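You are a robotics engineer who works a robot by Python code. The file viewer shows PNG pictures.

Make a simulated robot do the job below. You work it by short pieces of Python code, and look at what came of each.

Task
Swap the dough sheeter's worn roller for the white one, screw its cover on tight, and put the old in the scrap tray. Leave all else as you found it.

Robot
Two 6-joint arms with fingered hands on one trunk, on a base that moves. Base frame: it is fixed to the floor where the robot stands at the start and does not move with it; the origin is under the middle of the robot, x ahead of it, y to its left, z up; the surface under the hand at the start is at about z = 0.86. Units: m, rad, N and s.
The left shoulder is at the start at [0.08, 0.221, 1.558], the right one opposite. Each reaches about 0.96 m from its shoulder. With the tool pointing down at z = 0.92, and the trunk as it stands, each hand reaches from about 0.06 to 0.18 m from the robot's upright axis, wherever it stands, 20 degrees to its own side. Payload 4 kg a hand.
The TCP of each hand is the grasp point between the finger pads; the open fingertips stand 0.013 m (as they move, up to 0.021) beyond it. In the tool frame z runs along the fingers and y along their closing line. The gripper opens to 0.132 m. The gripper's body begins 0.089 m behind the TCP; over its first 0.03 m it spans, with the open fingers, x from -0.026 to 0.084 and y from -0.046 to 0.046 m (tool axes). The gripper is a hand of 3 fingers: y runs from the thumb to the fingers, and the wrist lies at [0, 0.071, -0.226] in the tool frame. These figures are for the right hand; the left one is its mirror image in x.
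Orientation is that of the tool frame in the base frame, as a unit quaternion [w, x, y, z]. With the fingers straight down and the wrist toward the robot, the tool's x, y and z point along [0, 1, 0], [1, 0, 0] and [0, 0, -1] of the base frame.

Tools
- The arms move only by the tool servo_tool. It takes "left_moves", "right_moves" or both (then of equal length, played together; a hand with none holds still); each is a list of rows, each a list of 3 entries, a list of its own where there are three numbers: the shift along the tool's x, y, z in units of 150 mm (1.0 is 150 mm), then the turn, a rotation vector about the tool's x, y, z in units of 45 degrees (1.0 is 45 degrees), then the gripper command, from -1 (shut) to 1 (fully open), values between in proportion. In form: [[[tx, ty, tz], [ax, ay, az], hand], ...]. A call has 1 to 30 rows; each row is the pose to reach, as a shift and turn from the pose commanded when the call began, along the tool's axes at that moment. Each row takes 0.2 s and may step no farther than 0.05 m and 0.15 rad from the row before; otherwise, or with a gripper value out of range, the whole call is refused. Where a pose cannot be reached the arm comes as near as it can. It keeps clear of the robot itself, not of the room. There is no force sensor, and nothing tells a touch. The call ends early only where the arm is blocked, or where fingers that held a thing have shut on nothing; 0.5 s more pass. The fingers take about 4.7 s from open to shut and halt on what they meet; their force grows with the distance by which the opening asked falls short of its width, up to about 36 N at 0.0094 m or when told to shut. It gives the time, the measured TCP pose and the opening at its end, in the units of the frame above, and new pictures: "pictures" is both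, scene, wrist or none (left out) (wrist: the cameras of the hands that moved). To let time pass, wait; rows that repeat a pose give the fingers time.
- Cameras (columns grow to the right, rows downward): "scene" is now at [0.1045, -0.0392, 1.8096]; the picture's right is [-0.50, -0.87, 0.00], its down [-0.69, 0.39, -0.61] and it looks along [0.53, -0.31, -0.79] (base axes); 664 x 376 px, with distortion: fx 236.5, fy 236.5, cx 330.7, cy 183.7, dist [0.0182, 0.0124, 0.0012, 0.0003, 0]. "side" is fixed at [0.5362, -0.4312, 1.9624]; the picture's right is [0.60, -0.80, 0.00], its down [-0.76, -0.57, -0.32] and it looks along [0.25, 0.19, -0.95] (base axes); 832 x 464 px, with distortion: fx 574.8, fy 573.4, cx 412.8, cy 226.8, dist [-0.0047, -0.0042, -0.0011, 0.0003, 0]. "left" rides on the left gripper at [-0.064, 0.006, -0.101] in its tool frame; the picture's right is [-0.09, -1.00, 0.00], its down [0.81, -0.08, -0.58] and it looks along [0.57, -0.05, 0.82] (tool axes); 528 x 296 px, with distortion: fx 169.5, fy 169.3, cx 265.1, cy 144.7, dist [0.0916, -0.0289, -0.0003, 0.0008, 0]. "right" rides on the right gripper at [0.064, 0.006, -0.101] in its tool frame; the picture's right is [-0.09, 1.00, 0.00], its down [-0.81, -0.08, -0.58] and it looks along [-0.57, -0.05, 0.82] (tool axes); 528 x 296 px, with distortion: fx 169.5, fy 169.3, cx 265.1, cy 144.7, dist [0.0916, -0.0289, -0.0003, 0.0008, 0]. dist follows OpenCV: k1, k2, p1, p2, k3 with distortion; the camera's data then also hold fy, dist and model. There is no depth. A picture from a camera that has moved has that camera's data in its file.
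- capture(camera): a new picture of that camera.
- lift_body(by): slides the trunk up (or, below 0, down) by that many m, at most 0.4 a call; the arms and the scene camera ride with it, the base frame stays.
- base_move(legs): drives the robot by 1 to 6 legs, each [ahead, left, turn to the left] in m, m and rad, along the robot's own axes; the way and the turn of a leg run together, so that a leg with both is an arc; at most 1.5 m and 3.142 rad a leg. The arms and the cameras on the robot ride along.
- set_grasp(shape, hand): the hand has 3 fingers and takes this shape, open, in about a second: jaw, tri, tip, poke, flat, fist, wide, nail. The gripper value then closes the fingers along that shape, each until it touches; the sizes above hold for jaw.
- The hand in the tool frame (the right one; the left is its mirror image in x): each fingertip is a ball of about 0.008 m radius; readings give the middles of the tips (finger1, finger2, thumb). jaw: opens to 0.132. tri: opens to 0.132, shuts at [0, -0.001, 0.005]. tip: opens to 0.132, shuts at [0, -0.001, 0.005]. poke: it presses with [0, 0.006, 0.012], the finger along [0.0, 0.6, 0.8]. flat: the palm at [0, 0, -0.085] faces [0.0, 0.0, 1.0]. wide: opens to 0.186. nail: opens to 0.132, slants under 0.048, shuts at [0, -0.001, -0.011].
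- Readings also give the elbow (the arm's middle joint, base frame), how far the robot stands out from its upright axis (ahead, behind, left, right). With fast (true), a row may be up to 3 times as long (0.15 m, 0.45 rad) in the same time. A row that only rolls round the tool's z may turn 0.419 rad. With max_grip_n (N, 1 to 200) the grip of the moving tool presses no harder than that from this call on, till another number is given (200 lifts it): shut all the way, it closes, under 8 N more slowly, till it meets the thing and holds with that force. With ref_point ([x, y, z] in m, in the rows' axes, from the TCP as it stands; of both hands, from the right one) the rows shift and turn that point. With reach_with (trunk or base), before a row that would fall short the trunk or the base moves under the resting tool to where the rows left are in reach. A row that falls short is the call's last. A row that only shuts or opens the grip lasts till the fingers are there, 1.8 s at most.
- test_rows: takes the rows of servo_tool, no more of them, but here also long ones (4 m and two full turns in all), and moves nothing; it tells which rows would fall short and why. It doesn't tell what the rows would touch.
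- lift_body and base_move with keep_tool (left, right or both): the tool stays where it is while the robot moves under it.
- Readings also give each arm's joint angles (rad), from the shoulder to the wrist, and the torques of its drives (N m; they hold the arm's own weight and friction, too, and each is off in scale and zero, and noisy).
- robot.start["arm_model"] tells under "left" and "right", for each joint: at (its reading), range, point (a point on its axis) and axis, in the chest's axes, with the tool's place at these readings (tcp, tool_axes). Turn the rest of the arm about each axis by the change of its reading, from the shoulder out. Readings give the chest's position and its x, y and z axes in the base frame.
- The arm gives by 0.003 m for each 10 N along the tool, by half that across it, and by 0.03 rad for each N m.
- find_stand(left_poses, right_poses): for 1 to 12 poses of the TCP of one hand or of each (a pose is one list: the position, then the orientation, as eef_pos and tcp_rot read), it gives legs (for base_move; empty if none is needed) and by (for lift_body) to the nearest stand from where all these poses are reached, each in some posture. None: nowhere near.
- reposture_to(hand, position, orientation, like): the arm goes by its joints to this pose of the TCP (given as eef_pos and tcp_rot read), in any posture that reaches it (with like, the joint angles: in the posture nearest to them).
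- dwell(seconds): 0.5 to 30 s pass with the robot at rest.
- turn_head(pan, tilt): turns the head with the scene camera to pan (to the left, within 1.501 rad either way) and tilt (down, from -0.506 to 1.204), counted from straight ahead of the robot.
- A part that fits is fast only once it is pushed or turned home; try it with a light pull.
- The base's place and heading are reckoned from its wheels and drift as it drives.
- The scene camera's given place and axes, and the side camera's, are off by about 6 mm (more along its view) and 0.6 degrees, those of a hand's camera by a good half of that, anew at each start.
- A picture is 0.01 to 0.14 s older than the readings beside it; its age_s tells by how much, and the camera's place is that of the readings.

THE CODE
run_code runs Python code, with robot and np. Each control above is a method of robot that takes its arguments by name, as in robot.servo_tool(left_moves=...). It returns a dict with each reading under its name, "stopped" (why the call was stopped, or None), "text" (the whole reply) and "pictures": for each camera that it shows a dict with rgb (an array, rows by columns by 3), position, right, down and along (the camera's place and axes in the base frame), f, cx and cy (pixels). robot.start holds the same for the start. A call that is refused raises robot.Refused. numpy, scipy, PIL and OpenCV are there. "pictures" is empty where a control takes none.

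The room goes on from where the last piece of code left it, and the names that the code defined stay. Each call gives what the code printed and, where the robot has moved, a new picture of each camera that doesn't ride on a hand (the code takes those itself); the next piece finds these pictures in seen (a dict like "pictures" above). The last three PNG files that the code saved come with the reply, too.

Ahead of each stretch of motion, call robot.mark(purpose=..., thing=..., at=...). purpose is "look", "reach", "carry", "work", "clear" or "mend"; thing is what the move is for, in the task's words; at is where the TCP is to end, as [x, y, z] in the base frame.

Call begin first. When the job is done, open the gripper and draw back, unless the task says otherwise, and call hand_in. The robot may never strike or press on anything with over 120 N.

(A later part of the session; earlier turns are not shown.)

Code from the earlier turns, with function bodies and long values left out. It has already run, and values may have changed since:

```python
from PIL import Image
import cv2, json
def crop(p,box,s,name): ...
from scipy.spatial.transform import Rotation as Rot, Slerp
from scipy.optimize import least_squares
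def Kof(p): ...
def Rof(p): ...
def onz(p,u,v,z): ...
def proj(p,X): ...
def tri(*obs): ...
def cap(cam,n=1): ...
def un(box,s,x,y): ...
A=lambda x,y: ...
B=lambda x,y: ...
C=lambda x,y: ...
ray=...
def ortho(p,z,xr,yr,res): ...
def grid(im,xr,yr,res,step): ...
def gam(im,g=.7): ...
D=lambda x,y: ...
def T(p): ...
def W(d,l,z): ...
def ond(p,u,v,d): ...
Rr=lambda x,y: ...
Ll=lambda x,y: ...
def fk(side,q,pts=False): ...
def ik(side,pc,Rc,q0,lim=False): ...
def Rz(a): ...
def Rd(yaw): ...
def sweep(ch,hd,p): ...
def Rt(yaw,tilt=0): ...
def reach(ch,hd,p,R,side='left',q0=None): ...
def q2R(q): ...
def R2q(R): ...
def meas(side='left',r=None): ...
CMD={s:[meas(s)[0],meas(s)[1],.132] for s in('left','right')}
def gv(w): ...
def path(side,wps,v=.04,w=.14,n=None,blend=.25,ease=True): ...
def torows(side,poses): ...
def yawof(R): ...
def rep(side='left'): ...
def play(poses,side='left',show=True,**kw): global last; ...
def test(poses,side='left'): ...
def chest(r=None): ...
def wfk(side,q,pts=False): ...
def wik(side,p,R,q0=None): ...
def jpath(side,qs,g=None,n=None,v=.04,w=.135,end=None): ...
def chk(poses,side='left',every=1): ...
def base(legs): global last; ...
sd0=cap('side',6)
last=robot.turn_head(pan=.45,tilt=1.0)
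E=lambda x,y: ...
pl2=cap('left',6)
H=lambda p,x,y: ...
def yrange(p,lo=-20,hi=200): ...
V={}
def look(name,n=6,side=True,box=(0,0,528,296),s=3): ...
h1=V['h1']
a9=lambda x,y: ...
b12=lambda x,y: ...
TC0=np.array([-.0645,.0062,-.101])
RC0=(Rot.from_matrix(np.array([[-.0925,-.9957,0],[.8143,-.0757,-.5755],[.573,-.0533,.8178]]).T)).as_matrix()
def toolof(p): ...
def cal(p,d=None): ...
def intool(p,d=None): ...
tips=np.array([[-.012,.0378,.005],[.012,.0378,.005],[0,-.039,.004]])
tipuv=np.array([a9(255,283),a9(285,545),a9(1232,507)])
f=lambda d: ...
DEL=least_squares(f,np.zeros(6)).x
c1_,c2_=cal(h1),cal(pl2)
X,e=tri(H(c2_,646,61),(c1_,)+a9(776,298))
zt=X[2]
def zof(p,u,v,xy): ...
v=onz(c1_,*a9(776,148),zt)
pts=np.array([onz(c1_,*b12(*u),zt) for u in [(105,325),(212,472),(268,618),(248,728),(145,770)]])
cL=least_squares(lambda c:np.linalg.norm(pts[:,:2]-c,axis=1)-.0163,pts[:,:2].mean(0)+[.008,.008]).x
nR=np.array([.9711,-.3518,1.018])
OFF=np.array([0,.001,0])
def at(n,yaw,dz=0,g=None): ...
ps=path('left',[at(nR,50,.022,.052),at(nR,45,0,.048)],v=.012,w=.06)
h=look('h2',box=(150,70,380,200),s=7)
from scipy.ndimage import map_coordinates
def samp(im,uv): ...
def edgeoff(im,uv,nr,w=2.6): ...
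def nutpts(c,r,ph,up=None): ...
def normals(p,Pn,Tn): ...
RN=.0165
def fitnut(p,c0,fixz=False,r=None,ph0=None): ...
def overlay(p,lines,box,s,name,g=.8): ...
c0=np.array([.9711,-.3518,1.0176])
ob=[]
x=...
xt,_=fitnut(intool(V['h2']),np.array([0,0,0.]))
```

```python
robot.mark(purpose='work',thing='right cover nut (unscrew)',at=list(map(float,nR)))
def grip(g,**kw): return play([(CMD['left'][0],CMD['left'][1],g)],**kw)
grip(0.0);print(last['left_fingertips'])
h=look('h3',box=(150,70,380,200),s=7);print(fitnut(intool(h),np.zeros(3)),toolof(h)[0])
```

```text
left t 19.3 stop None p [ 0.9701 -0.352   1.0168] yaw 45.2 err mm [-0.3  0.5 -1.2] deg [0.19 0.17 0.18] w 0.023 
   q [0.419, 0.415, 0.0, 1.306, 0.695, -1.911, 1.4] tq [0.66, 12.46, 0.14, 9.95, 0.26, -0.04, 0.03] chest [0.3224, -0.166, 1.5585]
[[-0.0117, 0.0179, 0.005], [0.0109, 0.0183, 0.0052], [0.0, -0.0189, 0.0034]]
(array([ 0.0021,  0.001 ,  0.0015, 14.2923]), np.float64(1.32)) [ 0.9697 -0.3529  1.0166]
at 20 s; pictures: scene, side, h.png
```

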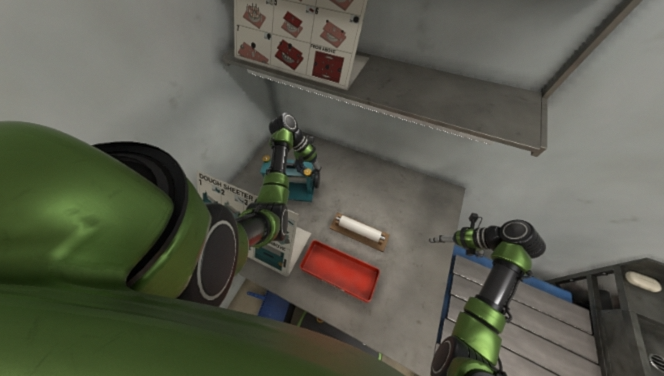

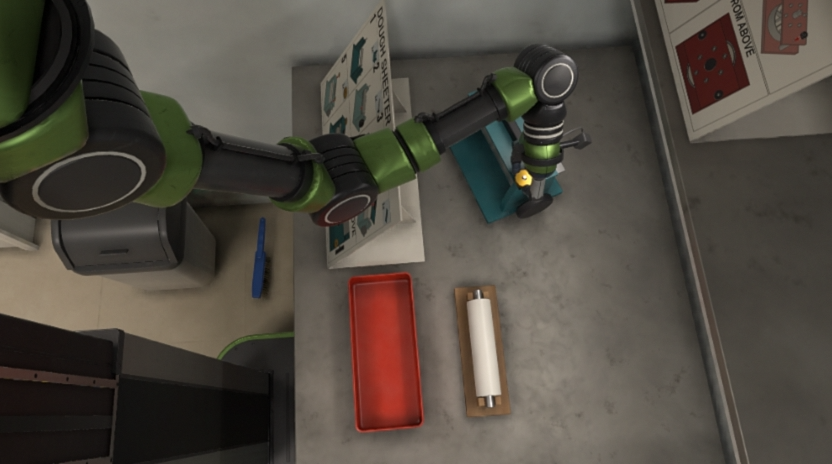

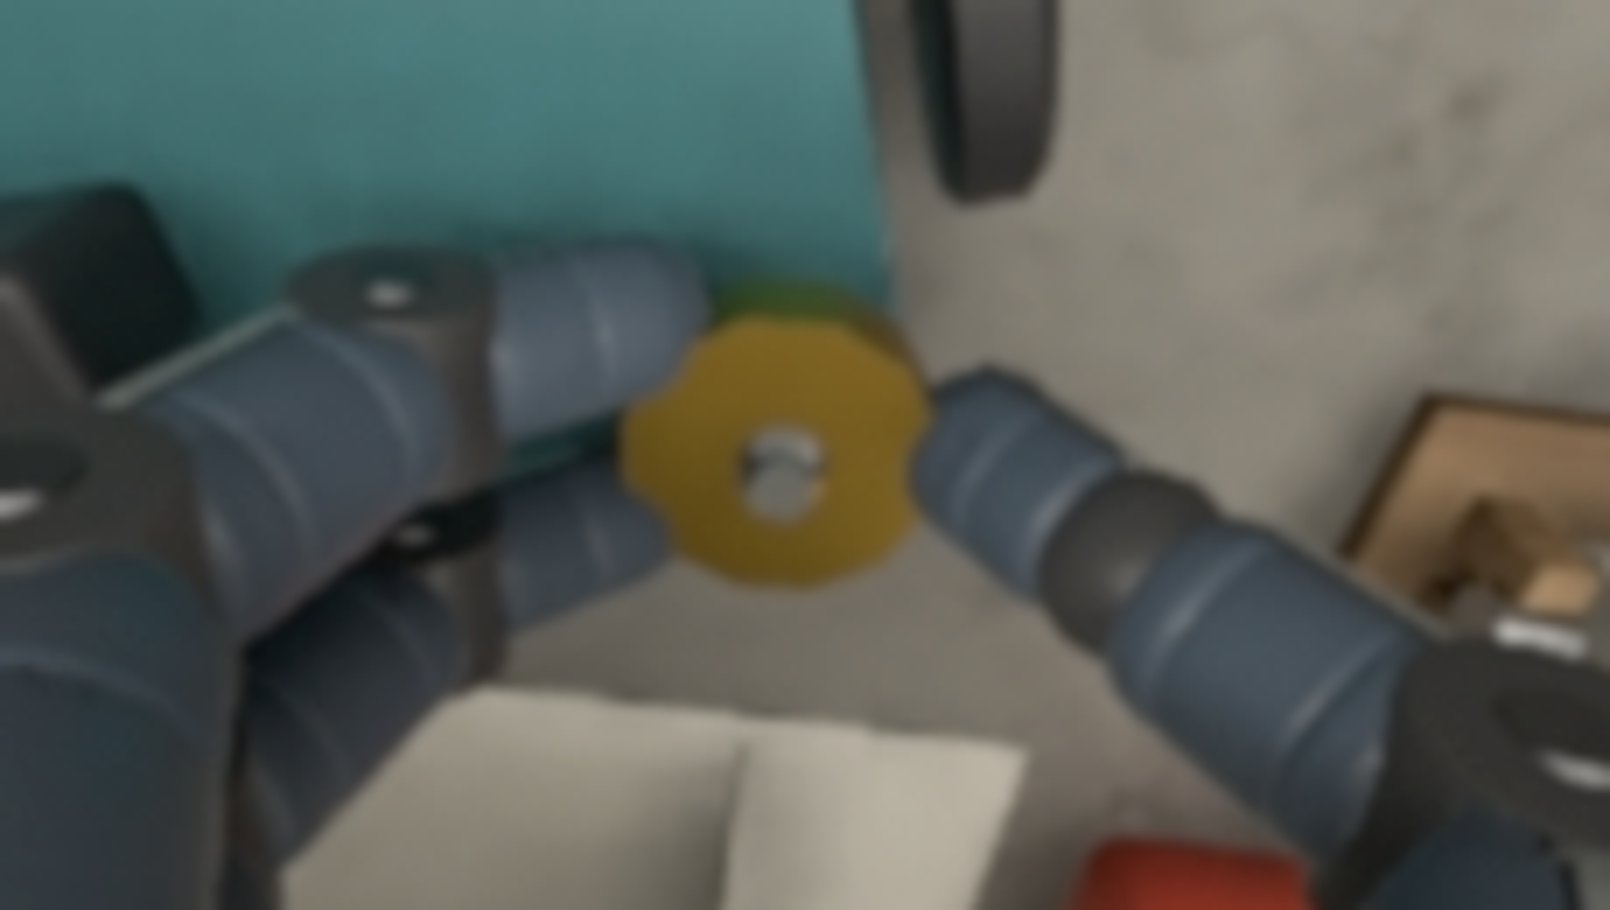

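```python
def shift(a,b,c,h=9,m=8):
    x,y=c;A_=a['rgb'][y-h:y+h+1,x-h:x+h+1].astype('f4');B_=b['rgb'][y-h-m:y+h+m+1,x-h-m:x+h+m+1].astype('f4')
    A_=cv2.resize(A_,None,fx=8,fy=8,interpolation=cv2.INTER_CUBIC);B_=cv2.resize(B_,None,fx=8,fy=8,interpolation=cv2.INTER_CUBIC)
    r=cv2.matchTemplate(B_,A_,cv2.TM_CCOEFF_NORMED);_,v,_,l=cv2.minMaxLoc(r);return np.array(l)/8-m,v
SP={'FR':(488,220),'BR':(561,190),'FL':(446,134)}
def sheeter(show=True):
    s=cap('side',3);o={}
    for k,c in SP.items():
        d,v=shift(sd0,s,c);o[k]=(np.round((onz(s,*(np.array(c)+d),.87)-onz(s,*c,.87))[:2]*1e3,1),round(v,2))
    if show: print('sheeter shift mm',o)
    return o
sheeter()
ps=[at(nR,y,0,0.) for y in (48,53,58,63)]
play(ps);sheeter()
h=look('h4',box=(150,70,380,200),s=7);print(fitnut(intool(h),np.zeros(3)),last['left_fingertips'])
```

```text
sheeter shift mm {'FR': (array([0.1, 0.4]), 0.98), 'BR': (array([0., 0.]), 1.0), 'FL': (array([ -5.1, -24.5]), 0.4)}
left t 21.5 stop None p [ 0.9705 -0.3522  1.0172] yaw 62.7 err mm [-0.1  0.5 -0.8] deg [ 0.08 -0.14 -0.29] w 0.0225 
   q [0.426, 0.351, 0.0, 1.405, 0.709, -1.74, 1.651] tq [-0.29, 12.8, -0.04, 11.14, 0.92, 0.11, 0.01] chest [0.3226, -0.1657, 1.5585]
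sheeter shift mm {'FR': (array([ 0.2, -0.2]), 0.99), 'BR': (array([ 0.3, -0.4]), 0.99), 'FL': (array([ -9.2, -19. ]), 0.66)}
(array([ 0.0019,  0.0013,  0.0016, 12.6982]), np.float64(1.84)) [[-0.0117, 0.0179, 0.005], [0.0117, 0.0194, 0.0048], [0.0, -0.0189, 0.0034]]
at 22 s; pictures: scene, side, h.png
```

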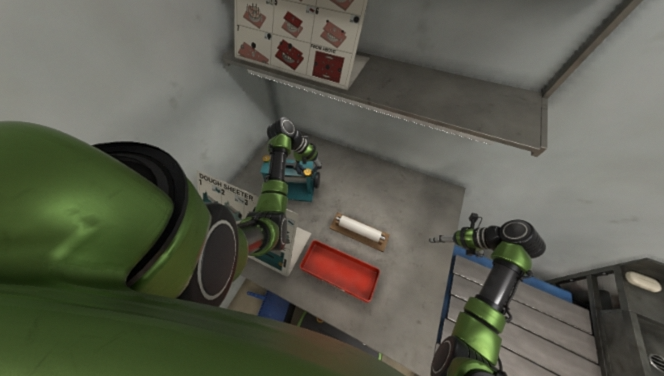

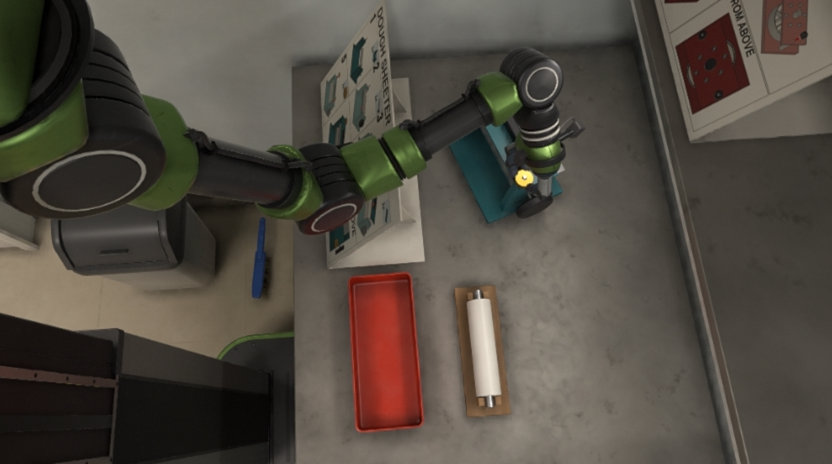

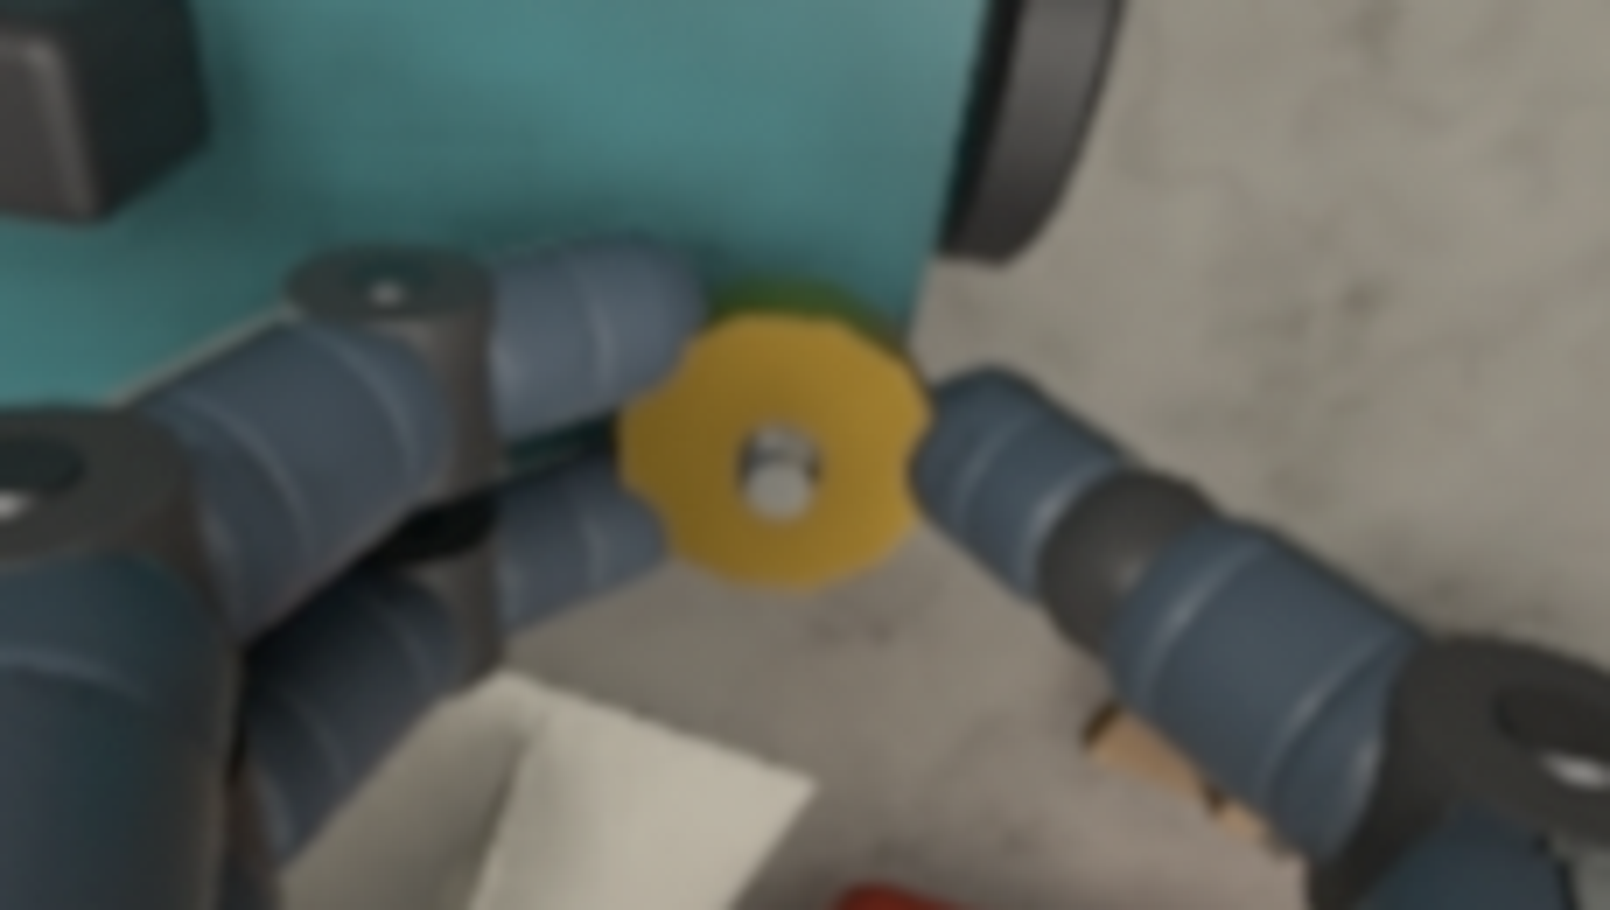

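```python
def turn(n,y0,y1,z0,z1,g,step=8.4):
    k=int(np.ceil(abs(y1-y0)/step))+1;wt=np.ones(k);wt[0]=wt[-1]=.6;u=np.cumsum(wt)/wt.sum()
    return [at(n,y0+(y1-y0)*a,z0+(z1-z0)*a,g) for a in u]
ps=turn(nR,63,136,0,.0005,0.)
play(ps);sheeter()
h=look('h5');print(fitnut(intool(h),np.zeros(3)),fitnut(cal(h),nR),last['left_fingertips'])
q=dict(h);q['rgb']=gam(q['rgb'],.8);crop(q,(150,70,380,200),7,'a.png')
```

```text
left t 24.0 stop None p [ 0.9726 -0.3521  1.0179] yaw 135.8 err mm [ 0.8  0.4 -0.6] deg [ 0.02  0.26 -0.2 ] w 0.0221 
   q [0.325, 0.175, 0.0, 1.651, 0.171, -1.15, 2.885] tq [-2.2, 11.17, 0.14, 12.57, 0.99, 1.11, 0.28] chest [0.322, -0.1633, 1.5582]
sheeter shift mm {'FR': (array([0., 0.]), 0.99), 'BR': (array([0., 0.]), 1.0), 'FL': (array([-18.9,   4.5]), 0.63)}
(array([ 0.001 ,  0.0018,  0.0001, 13.0014]), np.float64(2.66)) (array([ 0.9718, -0.3516,  1.0165,  2.8827]), np.float64(2.66)) [[-0.0117, 0.0179, 0.005], [0.0117, 0.0194, 0.0048], [0.0002, -0.018, 0.0027]]
at 24 s; pictures: scene, side, h.png, a.png
```

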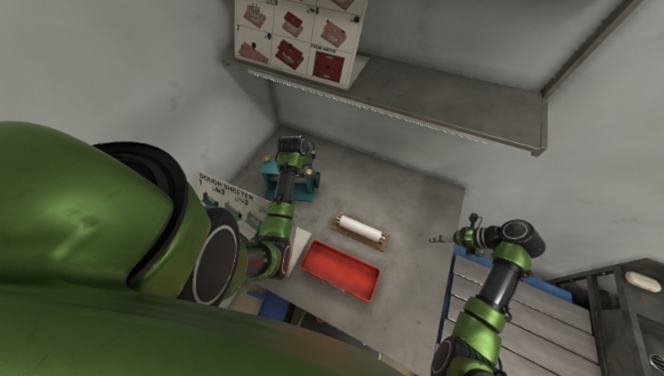

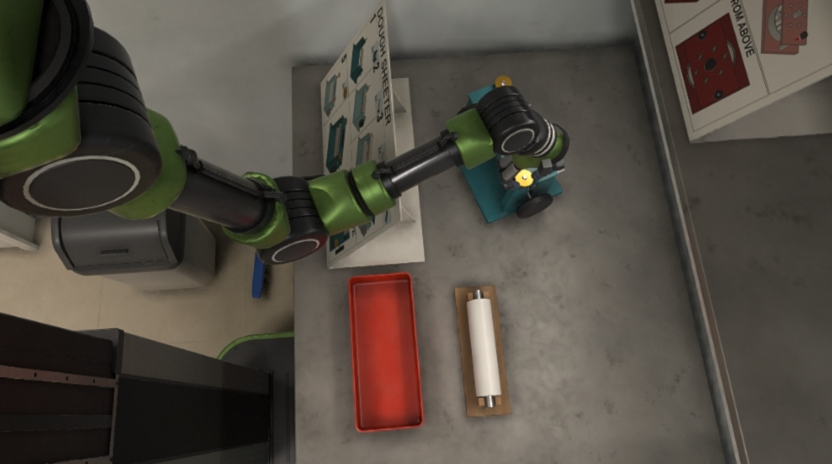

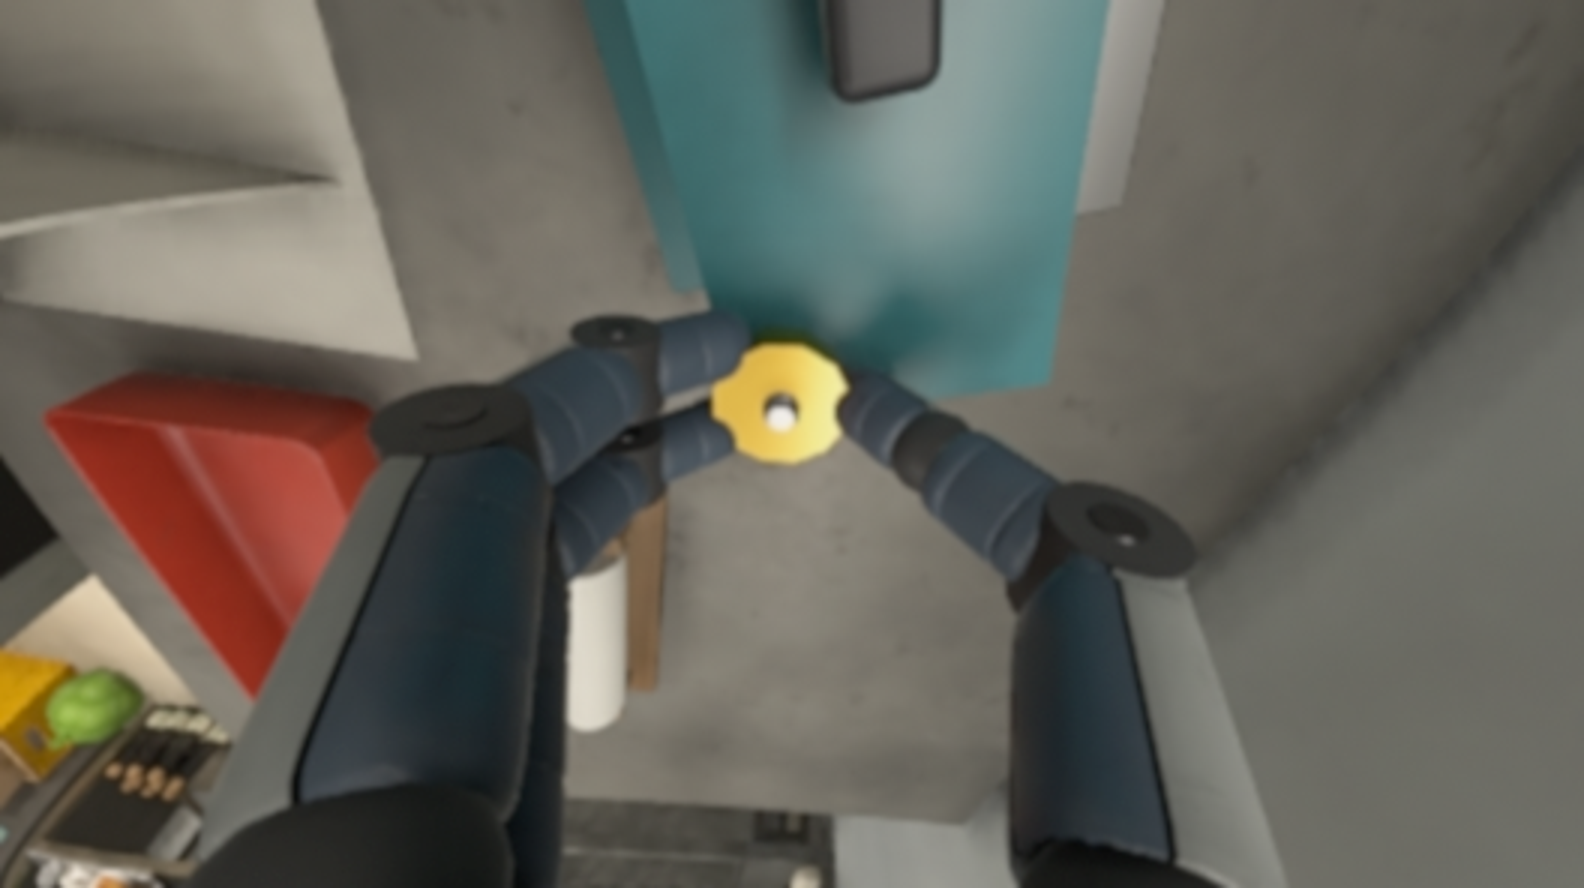

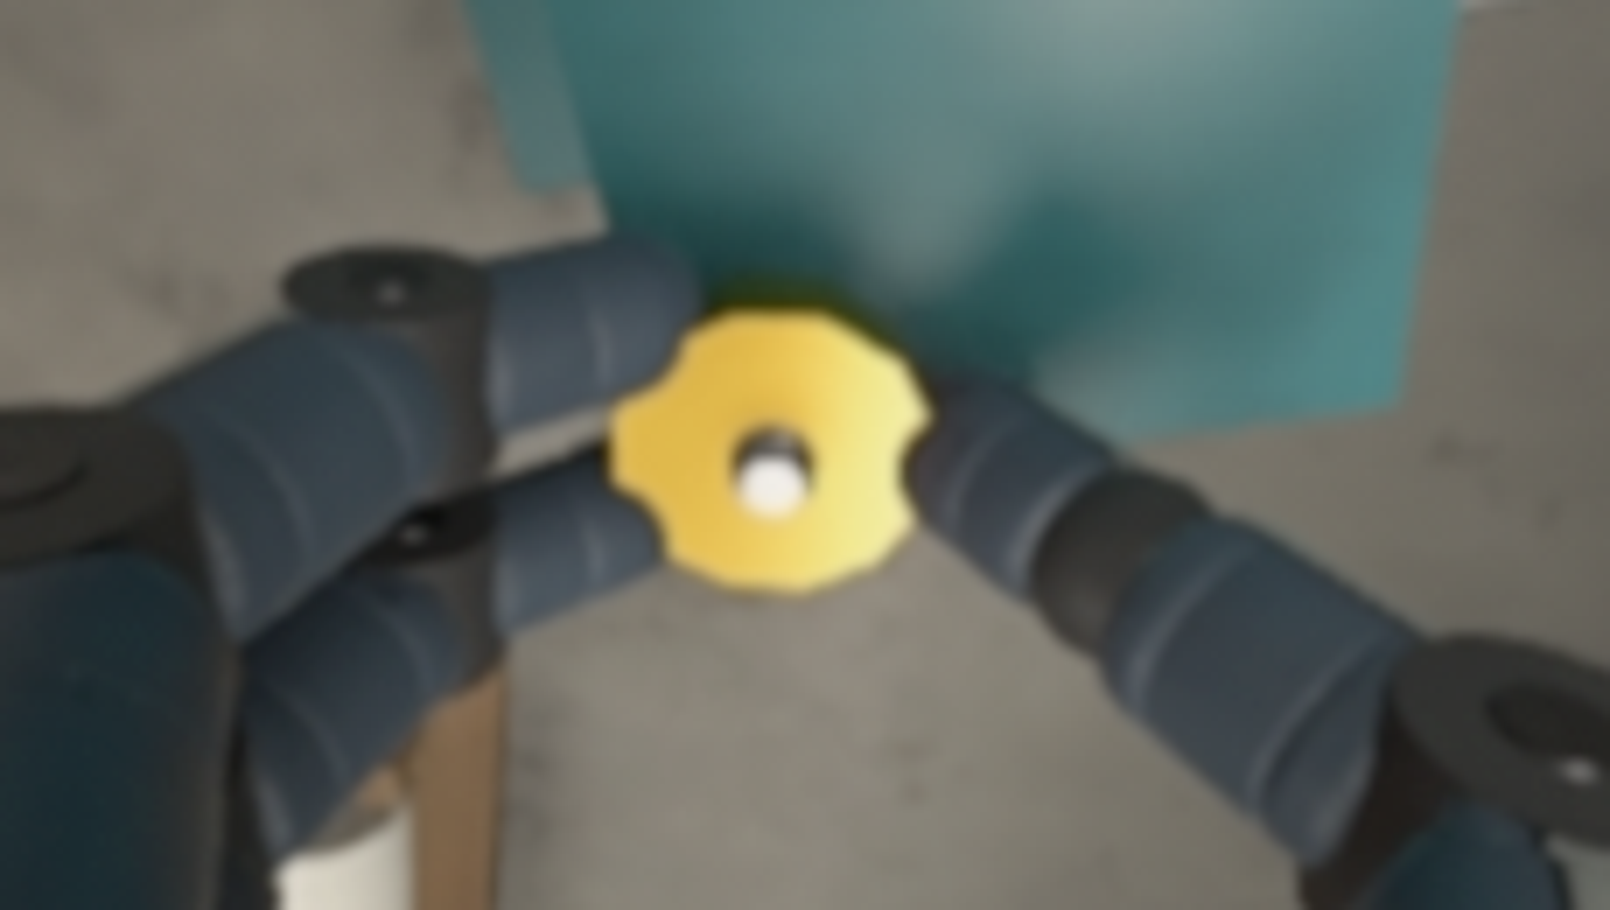

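```python
def back(n,y1,dz,g,step=15):
    y0=yawof(CMD['left'][1])%360;sg=np.sign(y1-y0);pe=at(n,y1,dz)[0];pm=(CMD['left'][0]+pe)/2
    a,b=y0+8*sg,y1-7*sg;k=int(np.ceil(abs(b-a)/step))
    return [(pm,Rd(y),g) for y in np.linspace(a,b,k+1)]+[at(n,y1,dz,g)]
def strip(names,fn='a.png',box=(225,100,300,165),s=7):
    ims=[]
    for k in names:
        im=np.array(Image.fromarray(gam(V[k]['rgb'],.8)).crop(box).resize((int((box[2]-box[0])*s),int((box[3]-box[1])*s)),Image.BICUBIC));cv2.putText(im,k,(5,20),0,.7,(255,255,255),2);ims.append(im)
    while len(ims)%3 and len(ims)>3: ims.append(0*ims[0])
    Image.fromarray(np.vstack([np.hstack(ims[i:i+3]) for i in range(0,len(ims),3)])).save(fn)
OFF=np.array([0,.0013,0]);nR=np.array([.9711,-.3521,1.018])
grip(.043);h=look('o1e');print(fitnut(intool(h),np.zeros(3)),fitnut(cal(h),nR))
play(back(nR,46,.0005,.043));h=look('o2');print(fitnut(intool(h),np.zeros(3)),fitnut(cal(h),nR))
play([at(nR,46,.0005,0.)]+turn(nR,46,136,.0005,.0012,0.));h=look('c2');sheeter()
strip(['h2','h5','o1e','o2','c2'])
```

```text
left t 26.0 stop None p [ 0.9717 -0.3534  1.0205] yaw 135.9 err mm [-0.1 -0.9  2. ] deg [-0.15  0.06 -0.1 ] w 0.0428 
   q [0.323, 0.175, 0.0, 1.656, 0.169, -1.15, 2.89] tq [0.18, 8.25, 0.18, 8.67, 0.14, 0.34, -0.02] chest [0.3202, -0.1641, 1.5574]
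(array([-0.0012,  0.0027,  0.0021, 13.6782]), np.float64(0.75)) (array([ 0.9717, -0.3512,  1.0178,  2.1501]), np.float64(0.78))
left t 28.2 stop None p [ 0.9709 -0.3523  1.0192] yaw 46.0 err mm [0.7 0.7 0.7] deg [-0.4  -0.08 -0.05] w 0.0428 
   q [0.422, 0.408, 0.0, 1.323, 0.703, -1.902, 1.41] tq [0.2, 11.48, 0.18, 8.05, 0.38, -0.21, 0.03] chest [0.3206, -0.1642, 1.5574]
(array([ 0.0018,  0.0015,  0.0021, 13.4449]), np.float64(0.27)) (array([ 0.9695, -0.3509,  1.0164,  2.4529]), np.float64(0.26))
left t 32.3 stop None p [ 0.9736 -0.3516  1.0184] yaw 135.9 err mm [ 1.6  1.4 -0.8] deg [ 0.06  0.15 -0.1 ] w 0.0249 
   q [0.325, 0.176, 0.0, 1.651, 0.169, -1.148, 2.887] tq [-1.83, 9.56, 0.03, 10.18, 0.74, 0.53, 0.23] chest [0.3217, -0.1645, 1.5584]
sheeter shift mm {'FR': (array([0., 0.]), 0.99), 'BR': (array([0., 0.]), 1.0), 'FL': (array([-18.3,   4.3]), 0.61)}
at 32 s; pictures: scene, side, h.png, a.png
```

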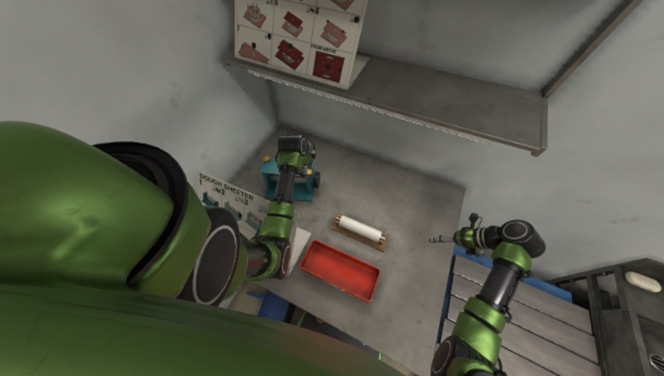

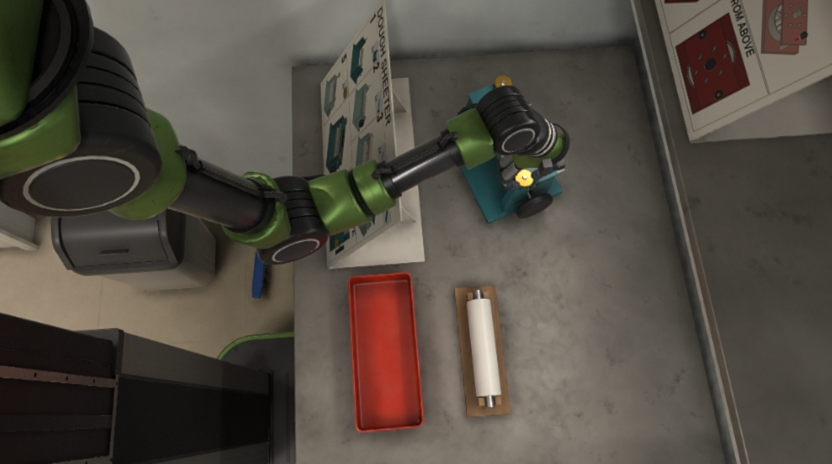

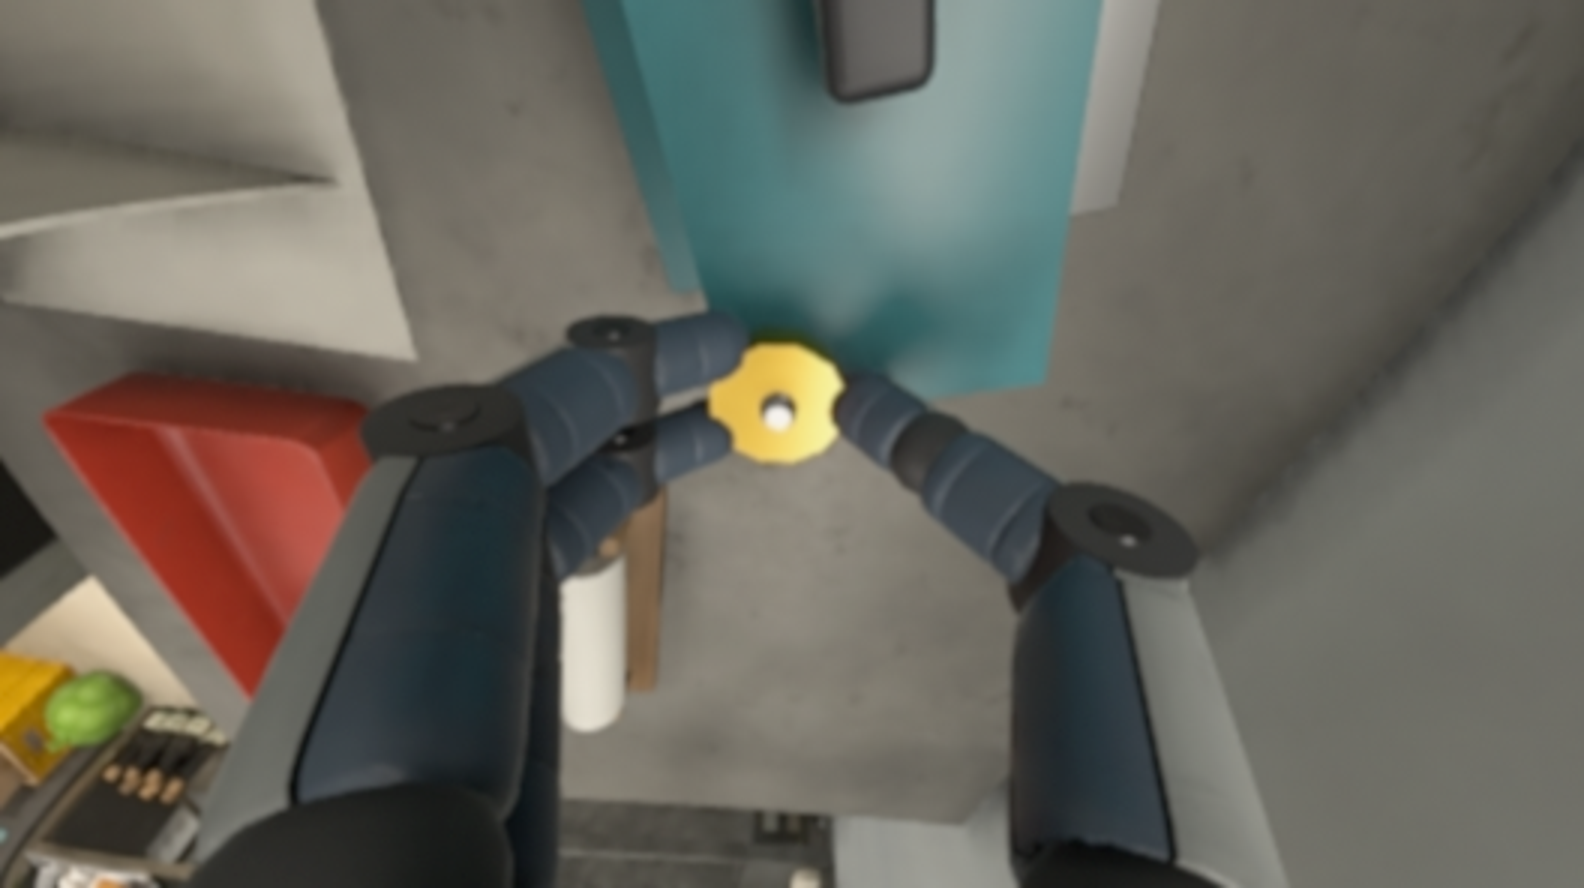

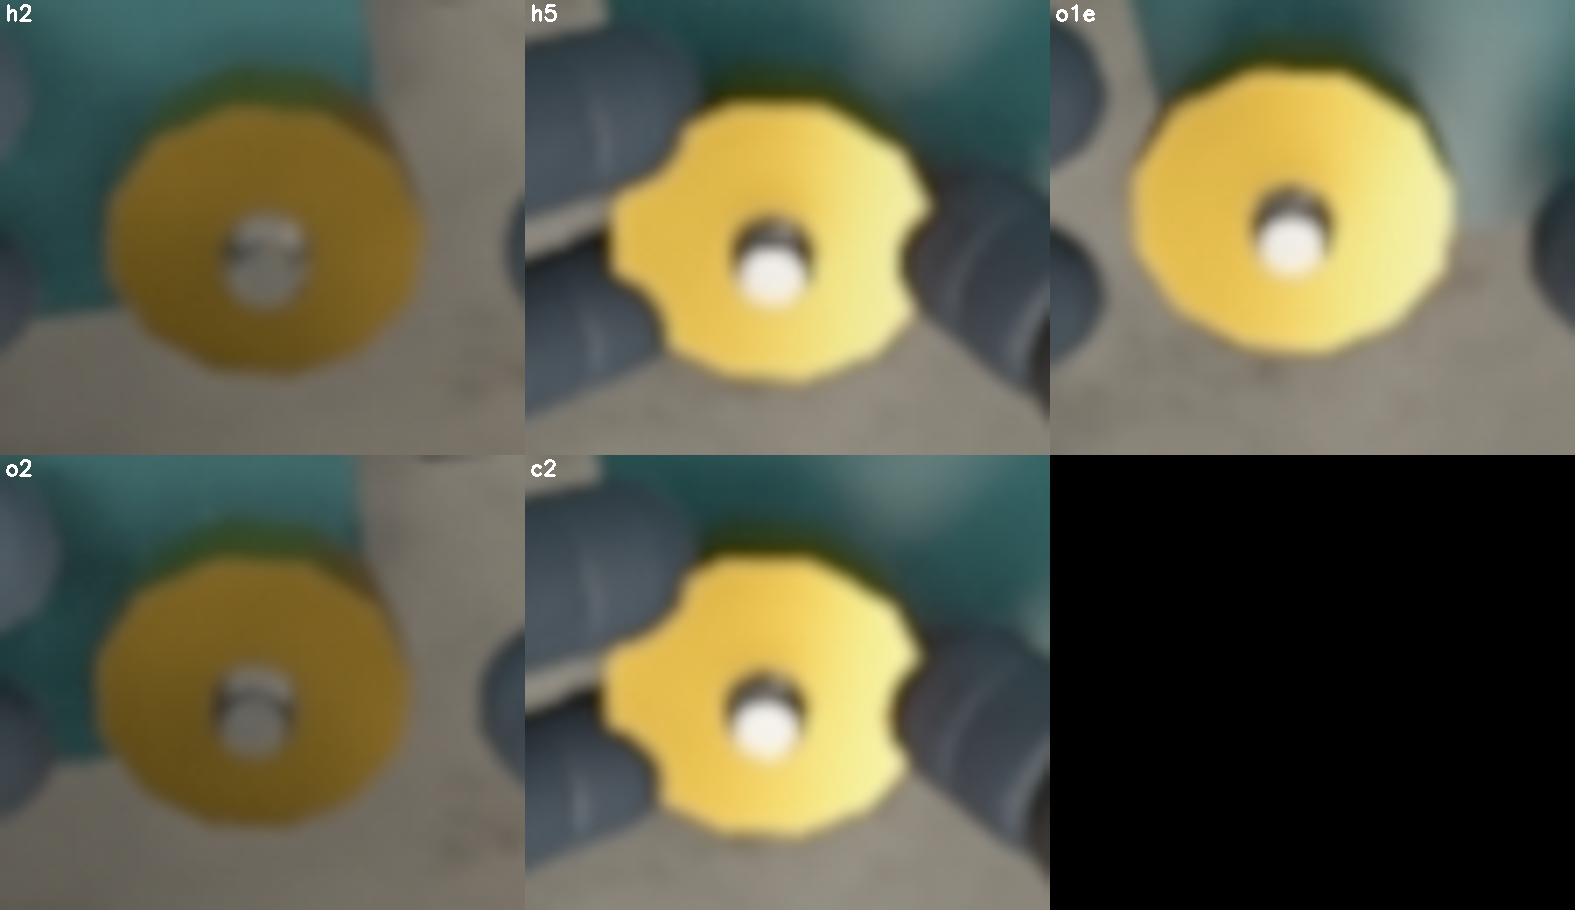

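```python
def prot(h):
    # nut top outline and far edge of the stud along the picture column through the stud
    im=h['rgb'].astype(float);p=intool(h);x,_=fitnut(p,np.array([0,.001,0]),ph0=14)
    c=x[:3];ex=np.array([1,0,0.])
    def edge(xx,w=3):
        Pn=np.array([c+ex*xx+[0,s,0] for s in (-.0007,0,.0007)]);uv,nr=normals(p,Pn,np.tile([0,.01,0],(3,1)))
        for ww in (w,2.2,2.2):
            o,_=edgeoff(h['rgb'],uv,nr,ww);uv=uv+o[:,None]*nr
        return uv.mean(0)
    a=onz(p,*edge(-.016),c[2]);b=onz(p,*edge(.016),c[2]);m=(a+b)/2
    xs=np.arange(.013,0,-.0003);S=samp(im,proj(p,[m+ex*s for s in xs]));k=(S[:,0]-S[:,2])/(S[:,0]+S[:,2]+1)
    i=np.argmax(k<k[:4].mean()*.55);e=edge(xs[i]);t=zof(p,*e,m+ex*.0035)
    return np.round(m*1e3,1),round((c[2]-t[2])*1e3,2)
for k in ['h2','h5','o1e','o2','c2']: print(k,prot(V[k]))
nR=np.array([.9713,-.3515,1.018])
def stroke(n,y0,y1,z0,z1,name,g=.043,**kw):
    play([(CMD['left'][0],CMD['left'][1],g)]+back(n,y0,z0,g)+[at(n,y0,z0,0.)]+turn(n,y0,y1,z0,z1,0.),**kw)
    h=look(name);print(name,prot(h),last['left_fingertips']);return h
stroke(nR,46,136,.001,.003,'c3');sheeter()
strip(['h5','c2','c3'])
```

```text
h2 (array([1.8, 0.3, 1.7]), np.float64(5.01))
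h5 (array([0.9, 1.8, 0.1]), np.float64(4.36))
o1e (array([-1.1,  2.7,  2.1]), np.float64(4.17))
o2 (array([1.8, 1.5, 2.1]), np.float64(4.35))
c2 (array([1.1, 2.5, 0.3]), np.float64(4.11))
left t 39.4 stop None p [ 0.9742 -0.353   1.0199] yaw 135.8 err mm [ 2.  -0.6 -1.1] deg [-0.04  0.11 -0.2 ] w 0.0243 
   q [0.326, 0.173, 0.0, 1.66, 0.173, -1.152, 2.882] tq [-1.75, 9.2, 0.33, 11.69, 0.65, 0.22, 0.26] chest [0.323, -0.1647, 1.5588]
c3 (array([1.5, 2.3, 0.7]), np.float64(3.79)) [[-0.0124, 0.0184, 0.0045], [0.0123, 0.0202, 0.0042], [0.0003, -0.0183, 0.0027]]
sheeter shift mm {'FR': (array([-0.2,  0.2]), 0.99), 'BR': (array([0., 0.]), 1.0), 'FL': (array([-18.9,   4.5]), 0.62)}
at 39 s; pictures: scene, side, h.png, a.png
```

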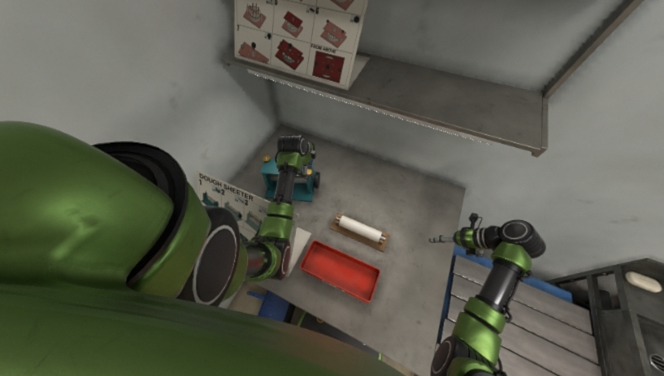

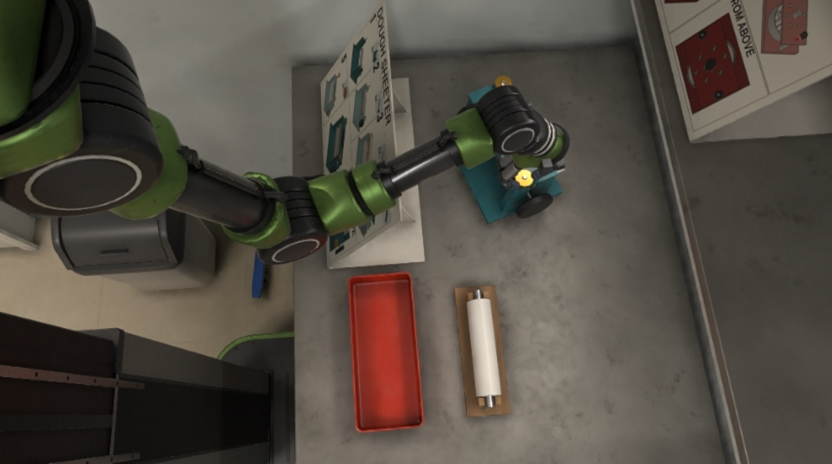

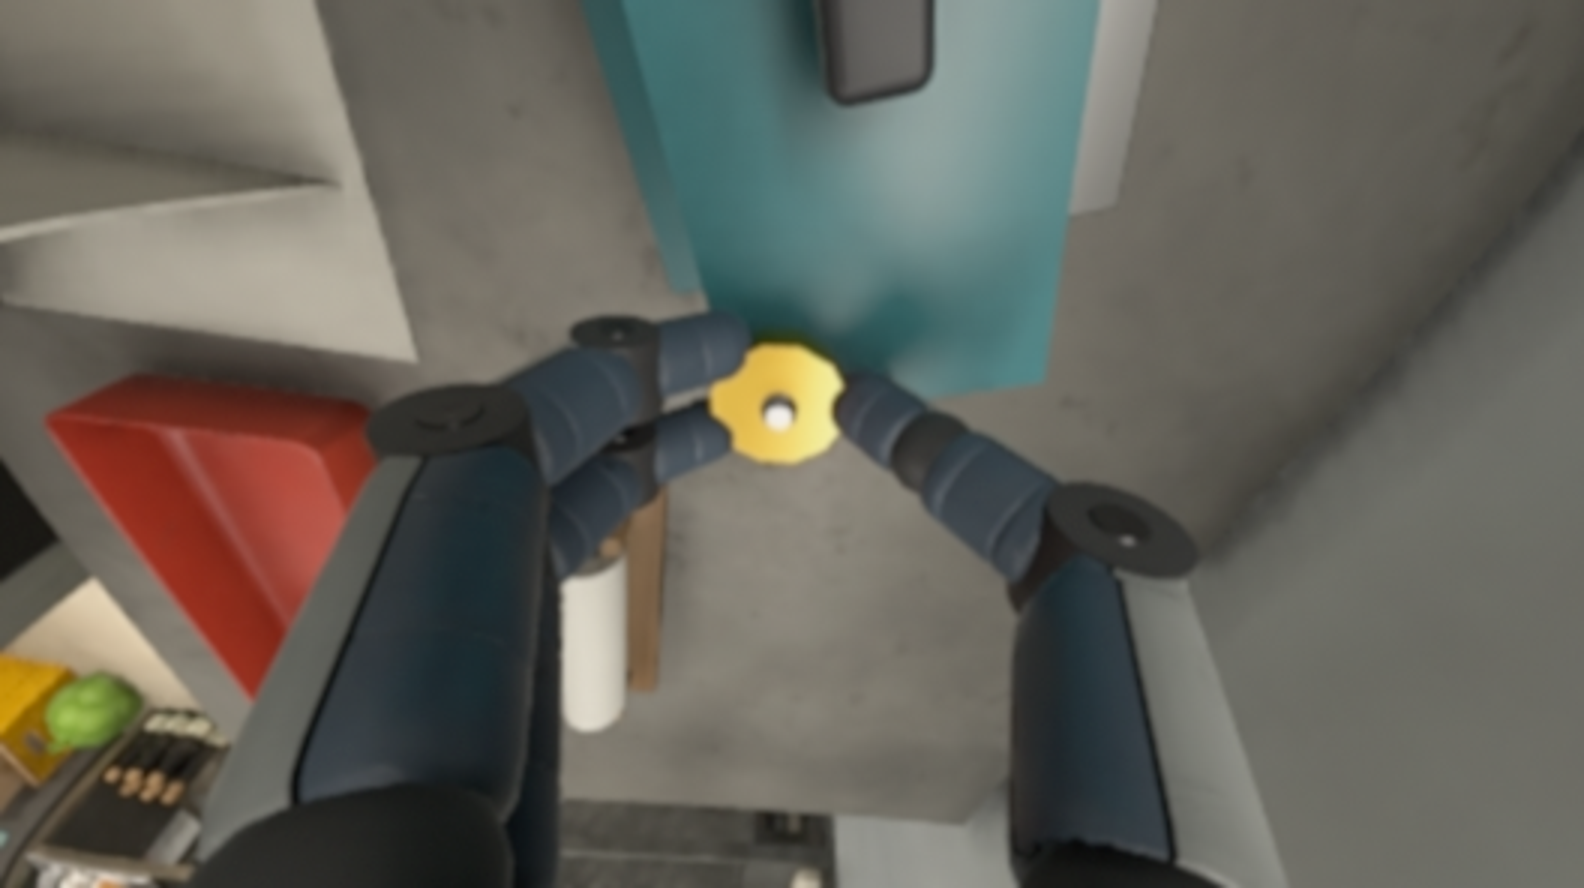

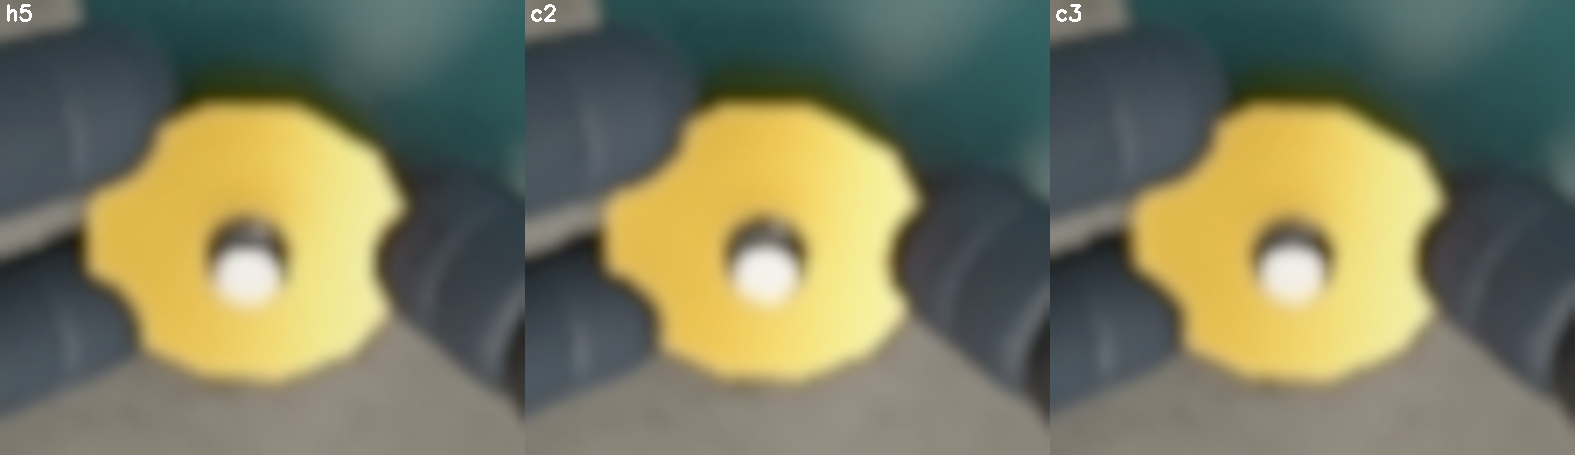

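```python
print(yrange(nR+[0,0,.002]))
rise=.0009;tot=270;pv=3.79;names=['c3']
for i in range(4,7):
    h=stroke(nR,37,138,rise,rise+.0025,'c%d'%i);names.append('c%d'%i);tot+=101;rise+=.00035
    pn=prot(h)[1];print('total',tot,'drop',pv-pn)
    if pv-pn>.9 or last['stopped']: break
    pv=pn
sheeter();strip(names)
```

```text
(38, 138)
left t 47.2 stop None p [ 0.9732 -0.3503  1.0206] yaw 138.0 err mm [ 0.9  2.1 -0.8] deg [0.02 0.51 0.01] w 0.0233 
   q [0.321, 0.173, 0.0, 1.662, 0.143, -1.152, 2.932] tq [-2.08, 11.79, 0.21, 13.68, 0.84, 1.18, 0.24] chest [0.3226, -0.1641, 1.5586]
c4 (array([1.2, 1.2, 1. ]), np.float64(3.48)) [[-0.012, 0.0163, 0.0047], [0.0116, 0.0199, 0.0057], [0.0001, -0.0198, 0.0022]]
total 371 drop 0.31000000000000005
left t 54.7 stop None p [ 0.9733 -0.3508  1.0197] yaw 138.2 err mm [ 1.   1.6 -2. ] deg [0.21 0.09 0.16] w 0.0254 
   q [0.319, 0.171, 0.0, 1.662, 0.138, -1.148, 2.932] tq [-3.2, 10.12, 0.29, 10.95, 1.2, 0.7, 0.4] chest [0.3222, -0.1638, 1.5586]
c5 (array([2.3, 1.3, 0.7]), np.float64(2.93)) [[-0.0123, 0.0161, 0.0043], [0.0119, 0.0197, 0.0041], [-0.0001, -0.0191, 0.0019]]
total 472 drop 0.5499999999999998
left t 62.2 stop None p [ 0.9731 -0.3502  1.0205] yaw 137.8 err mm [ 0.8  2.2 -1.6] deg [-0.05  0.1  -0.2 ] w 0.0235 
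   q [0.323, 0.171, 0.0, 1.662, 0.145, -1.148, 2.927] tq [-3.83, 10.33, 0.26, 11.96, 1.74, 0.76, 0.52] chest [0.3225, -0.163, 1.5579]
c6 (array([3.2, 1. , 0.2]), np.float64(2.47)) [[-0.0117, 0.0161, 0.0053], [0.012, 0.019, 0.0045], [0.0001, -0.019, 0.0029]]
total 573 drop 0.45999999999999996
sheeter shift mm {'FR': (array([0., 0.]), 0.99), 'BR': (array([0., 0.]), 1.0), 'FL': (array([-19.6,   5.9]), 0.61)}
at 62 s; pictures: scene, side, h.png, a.png
```

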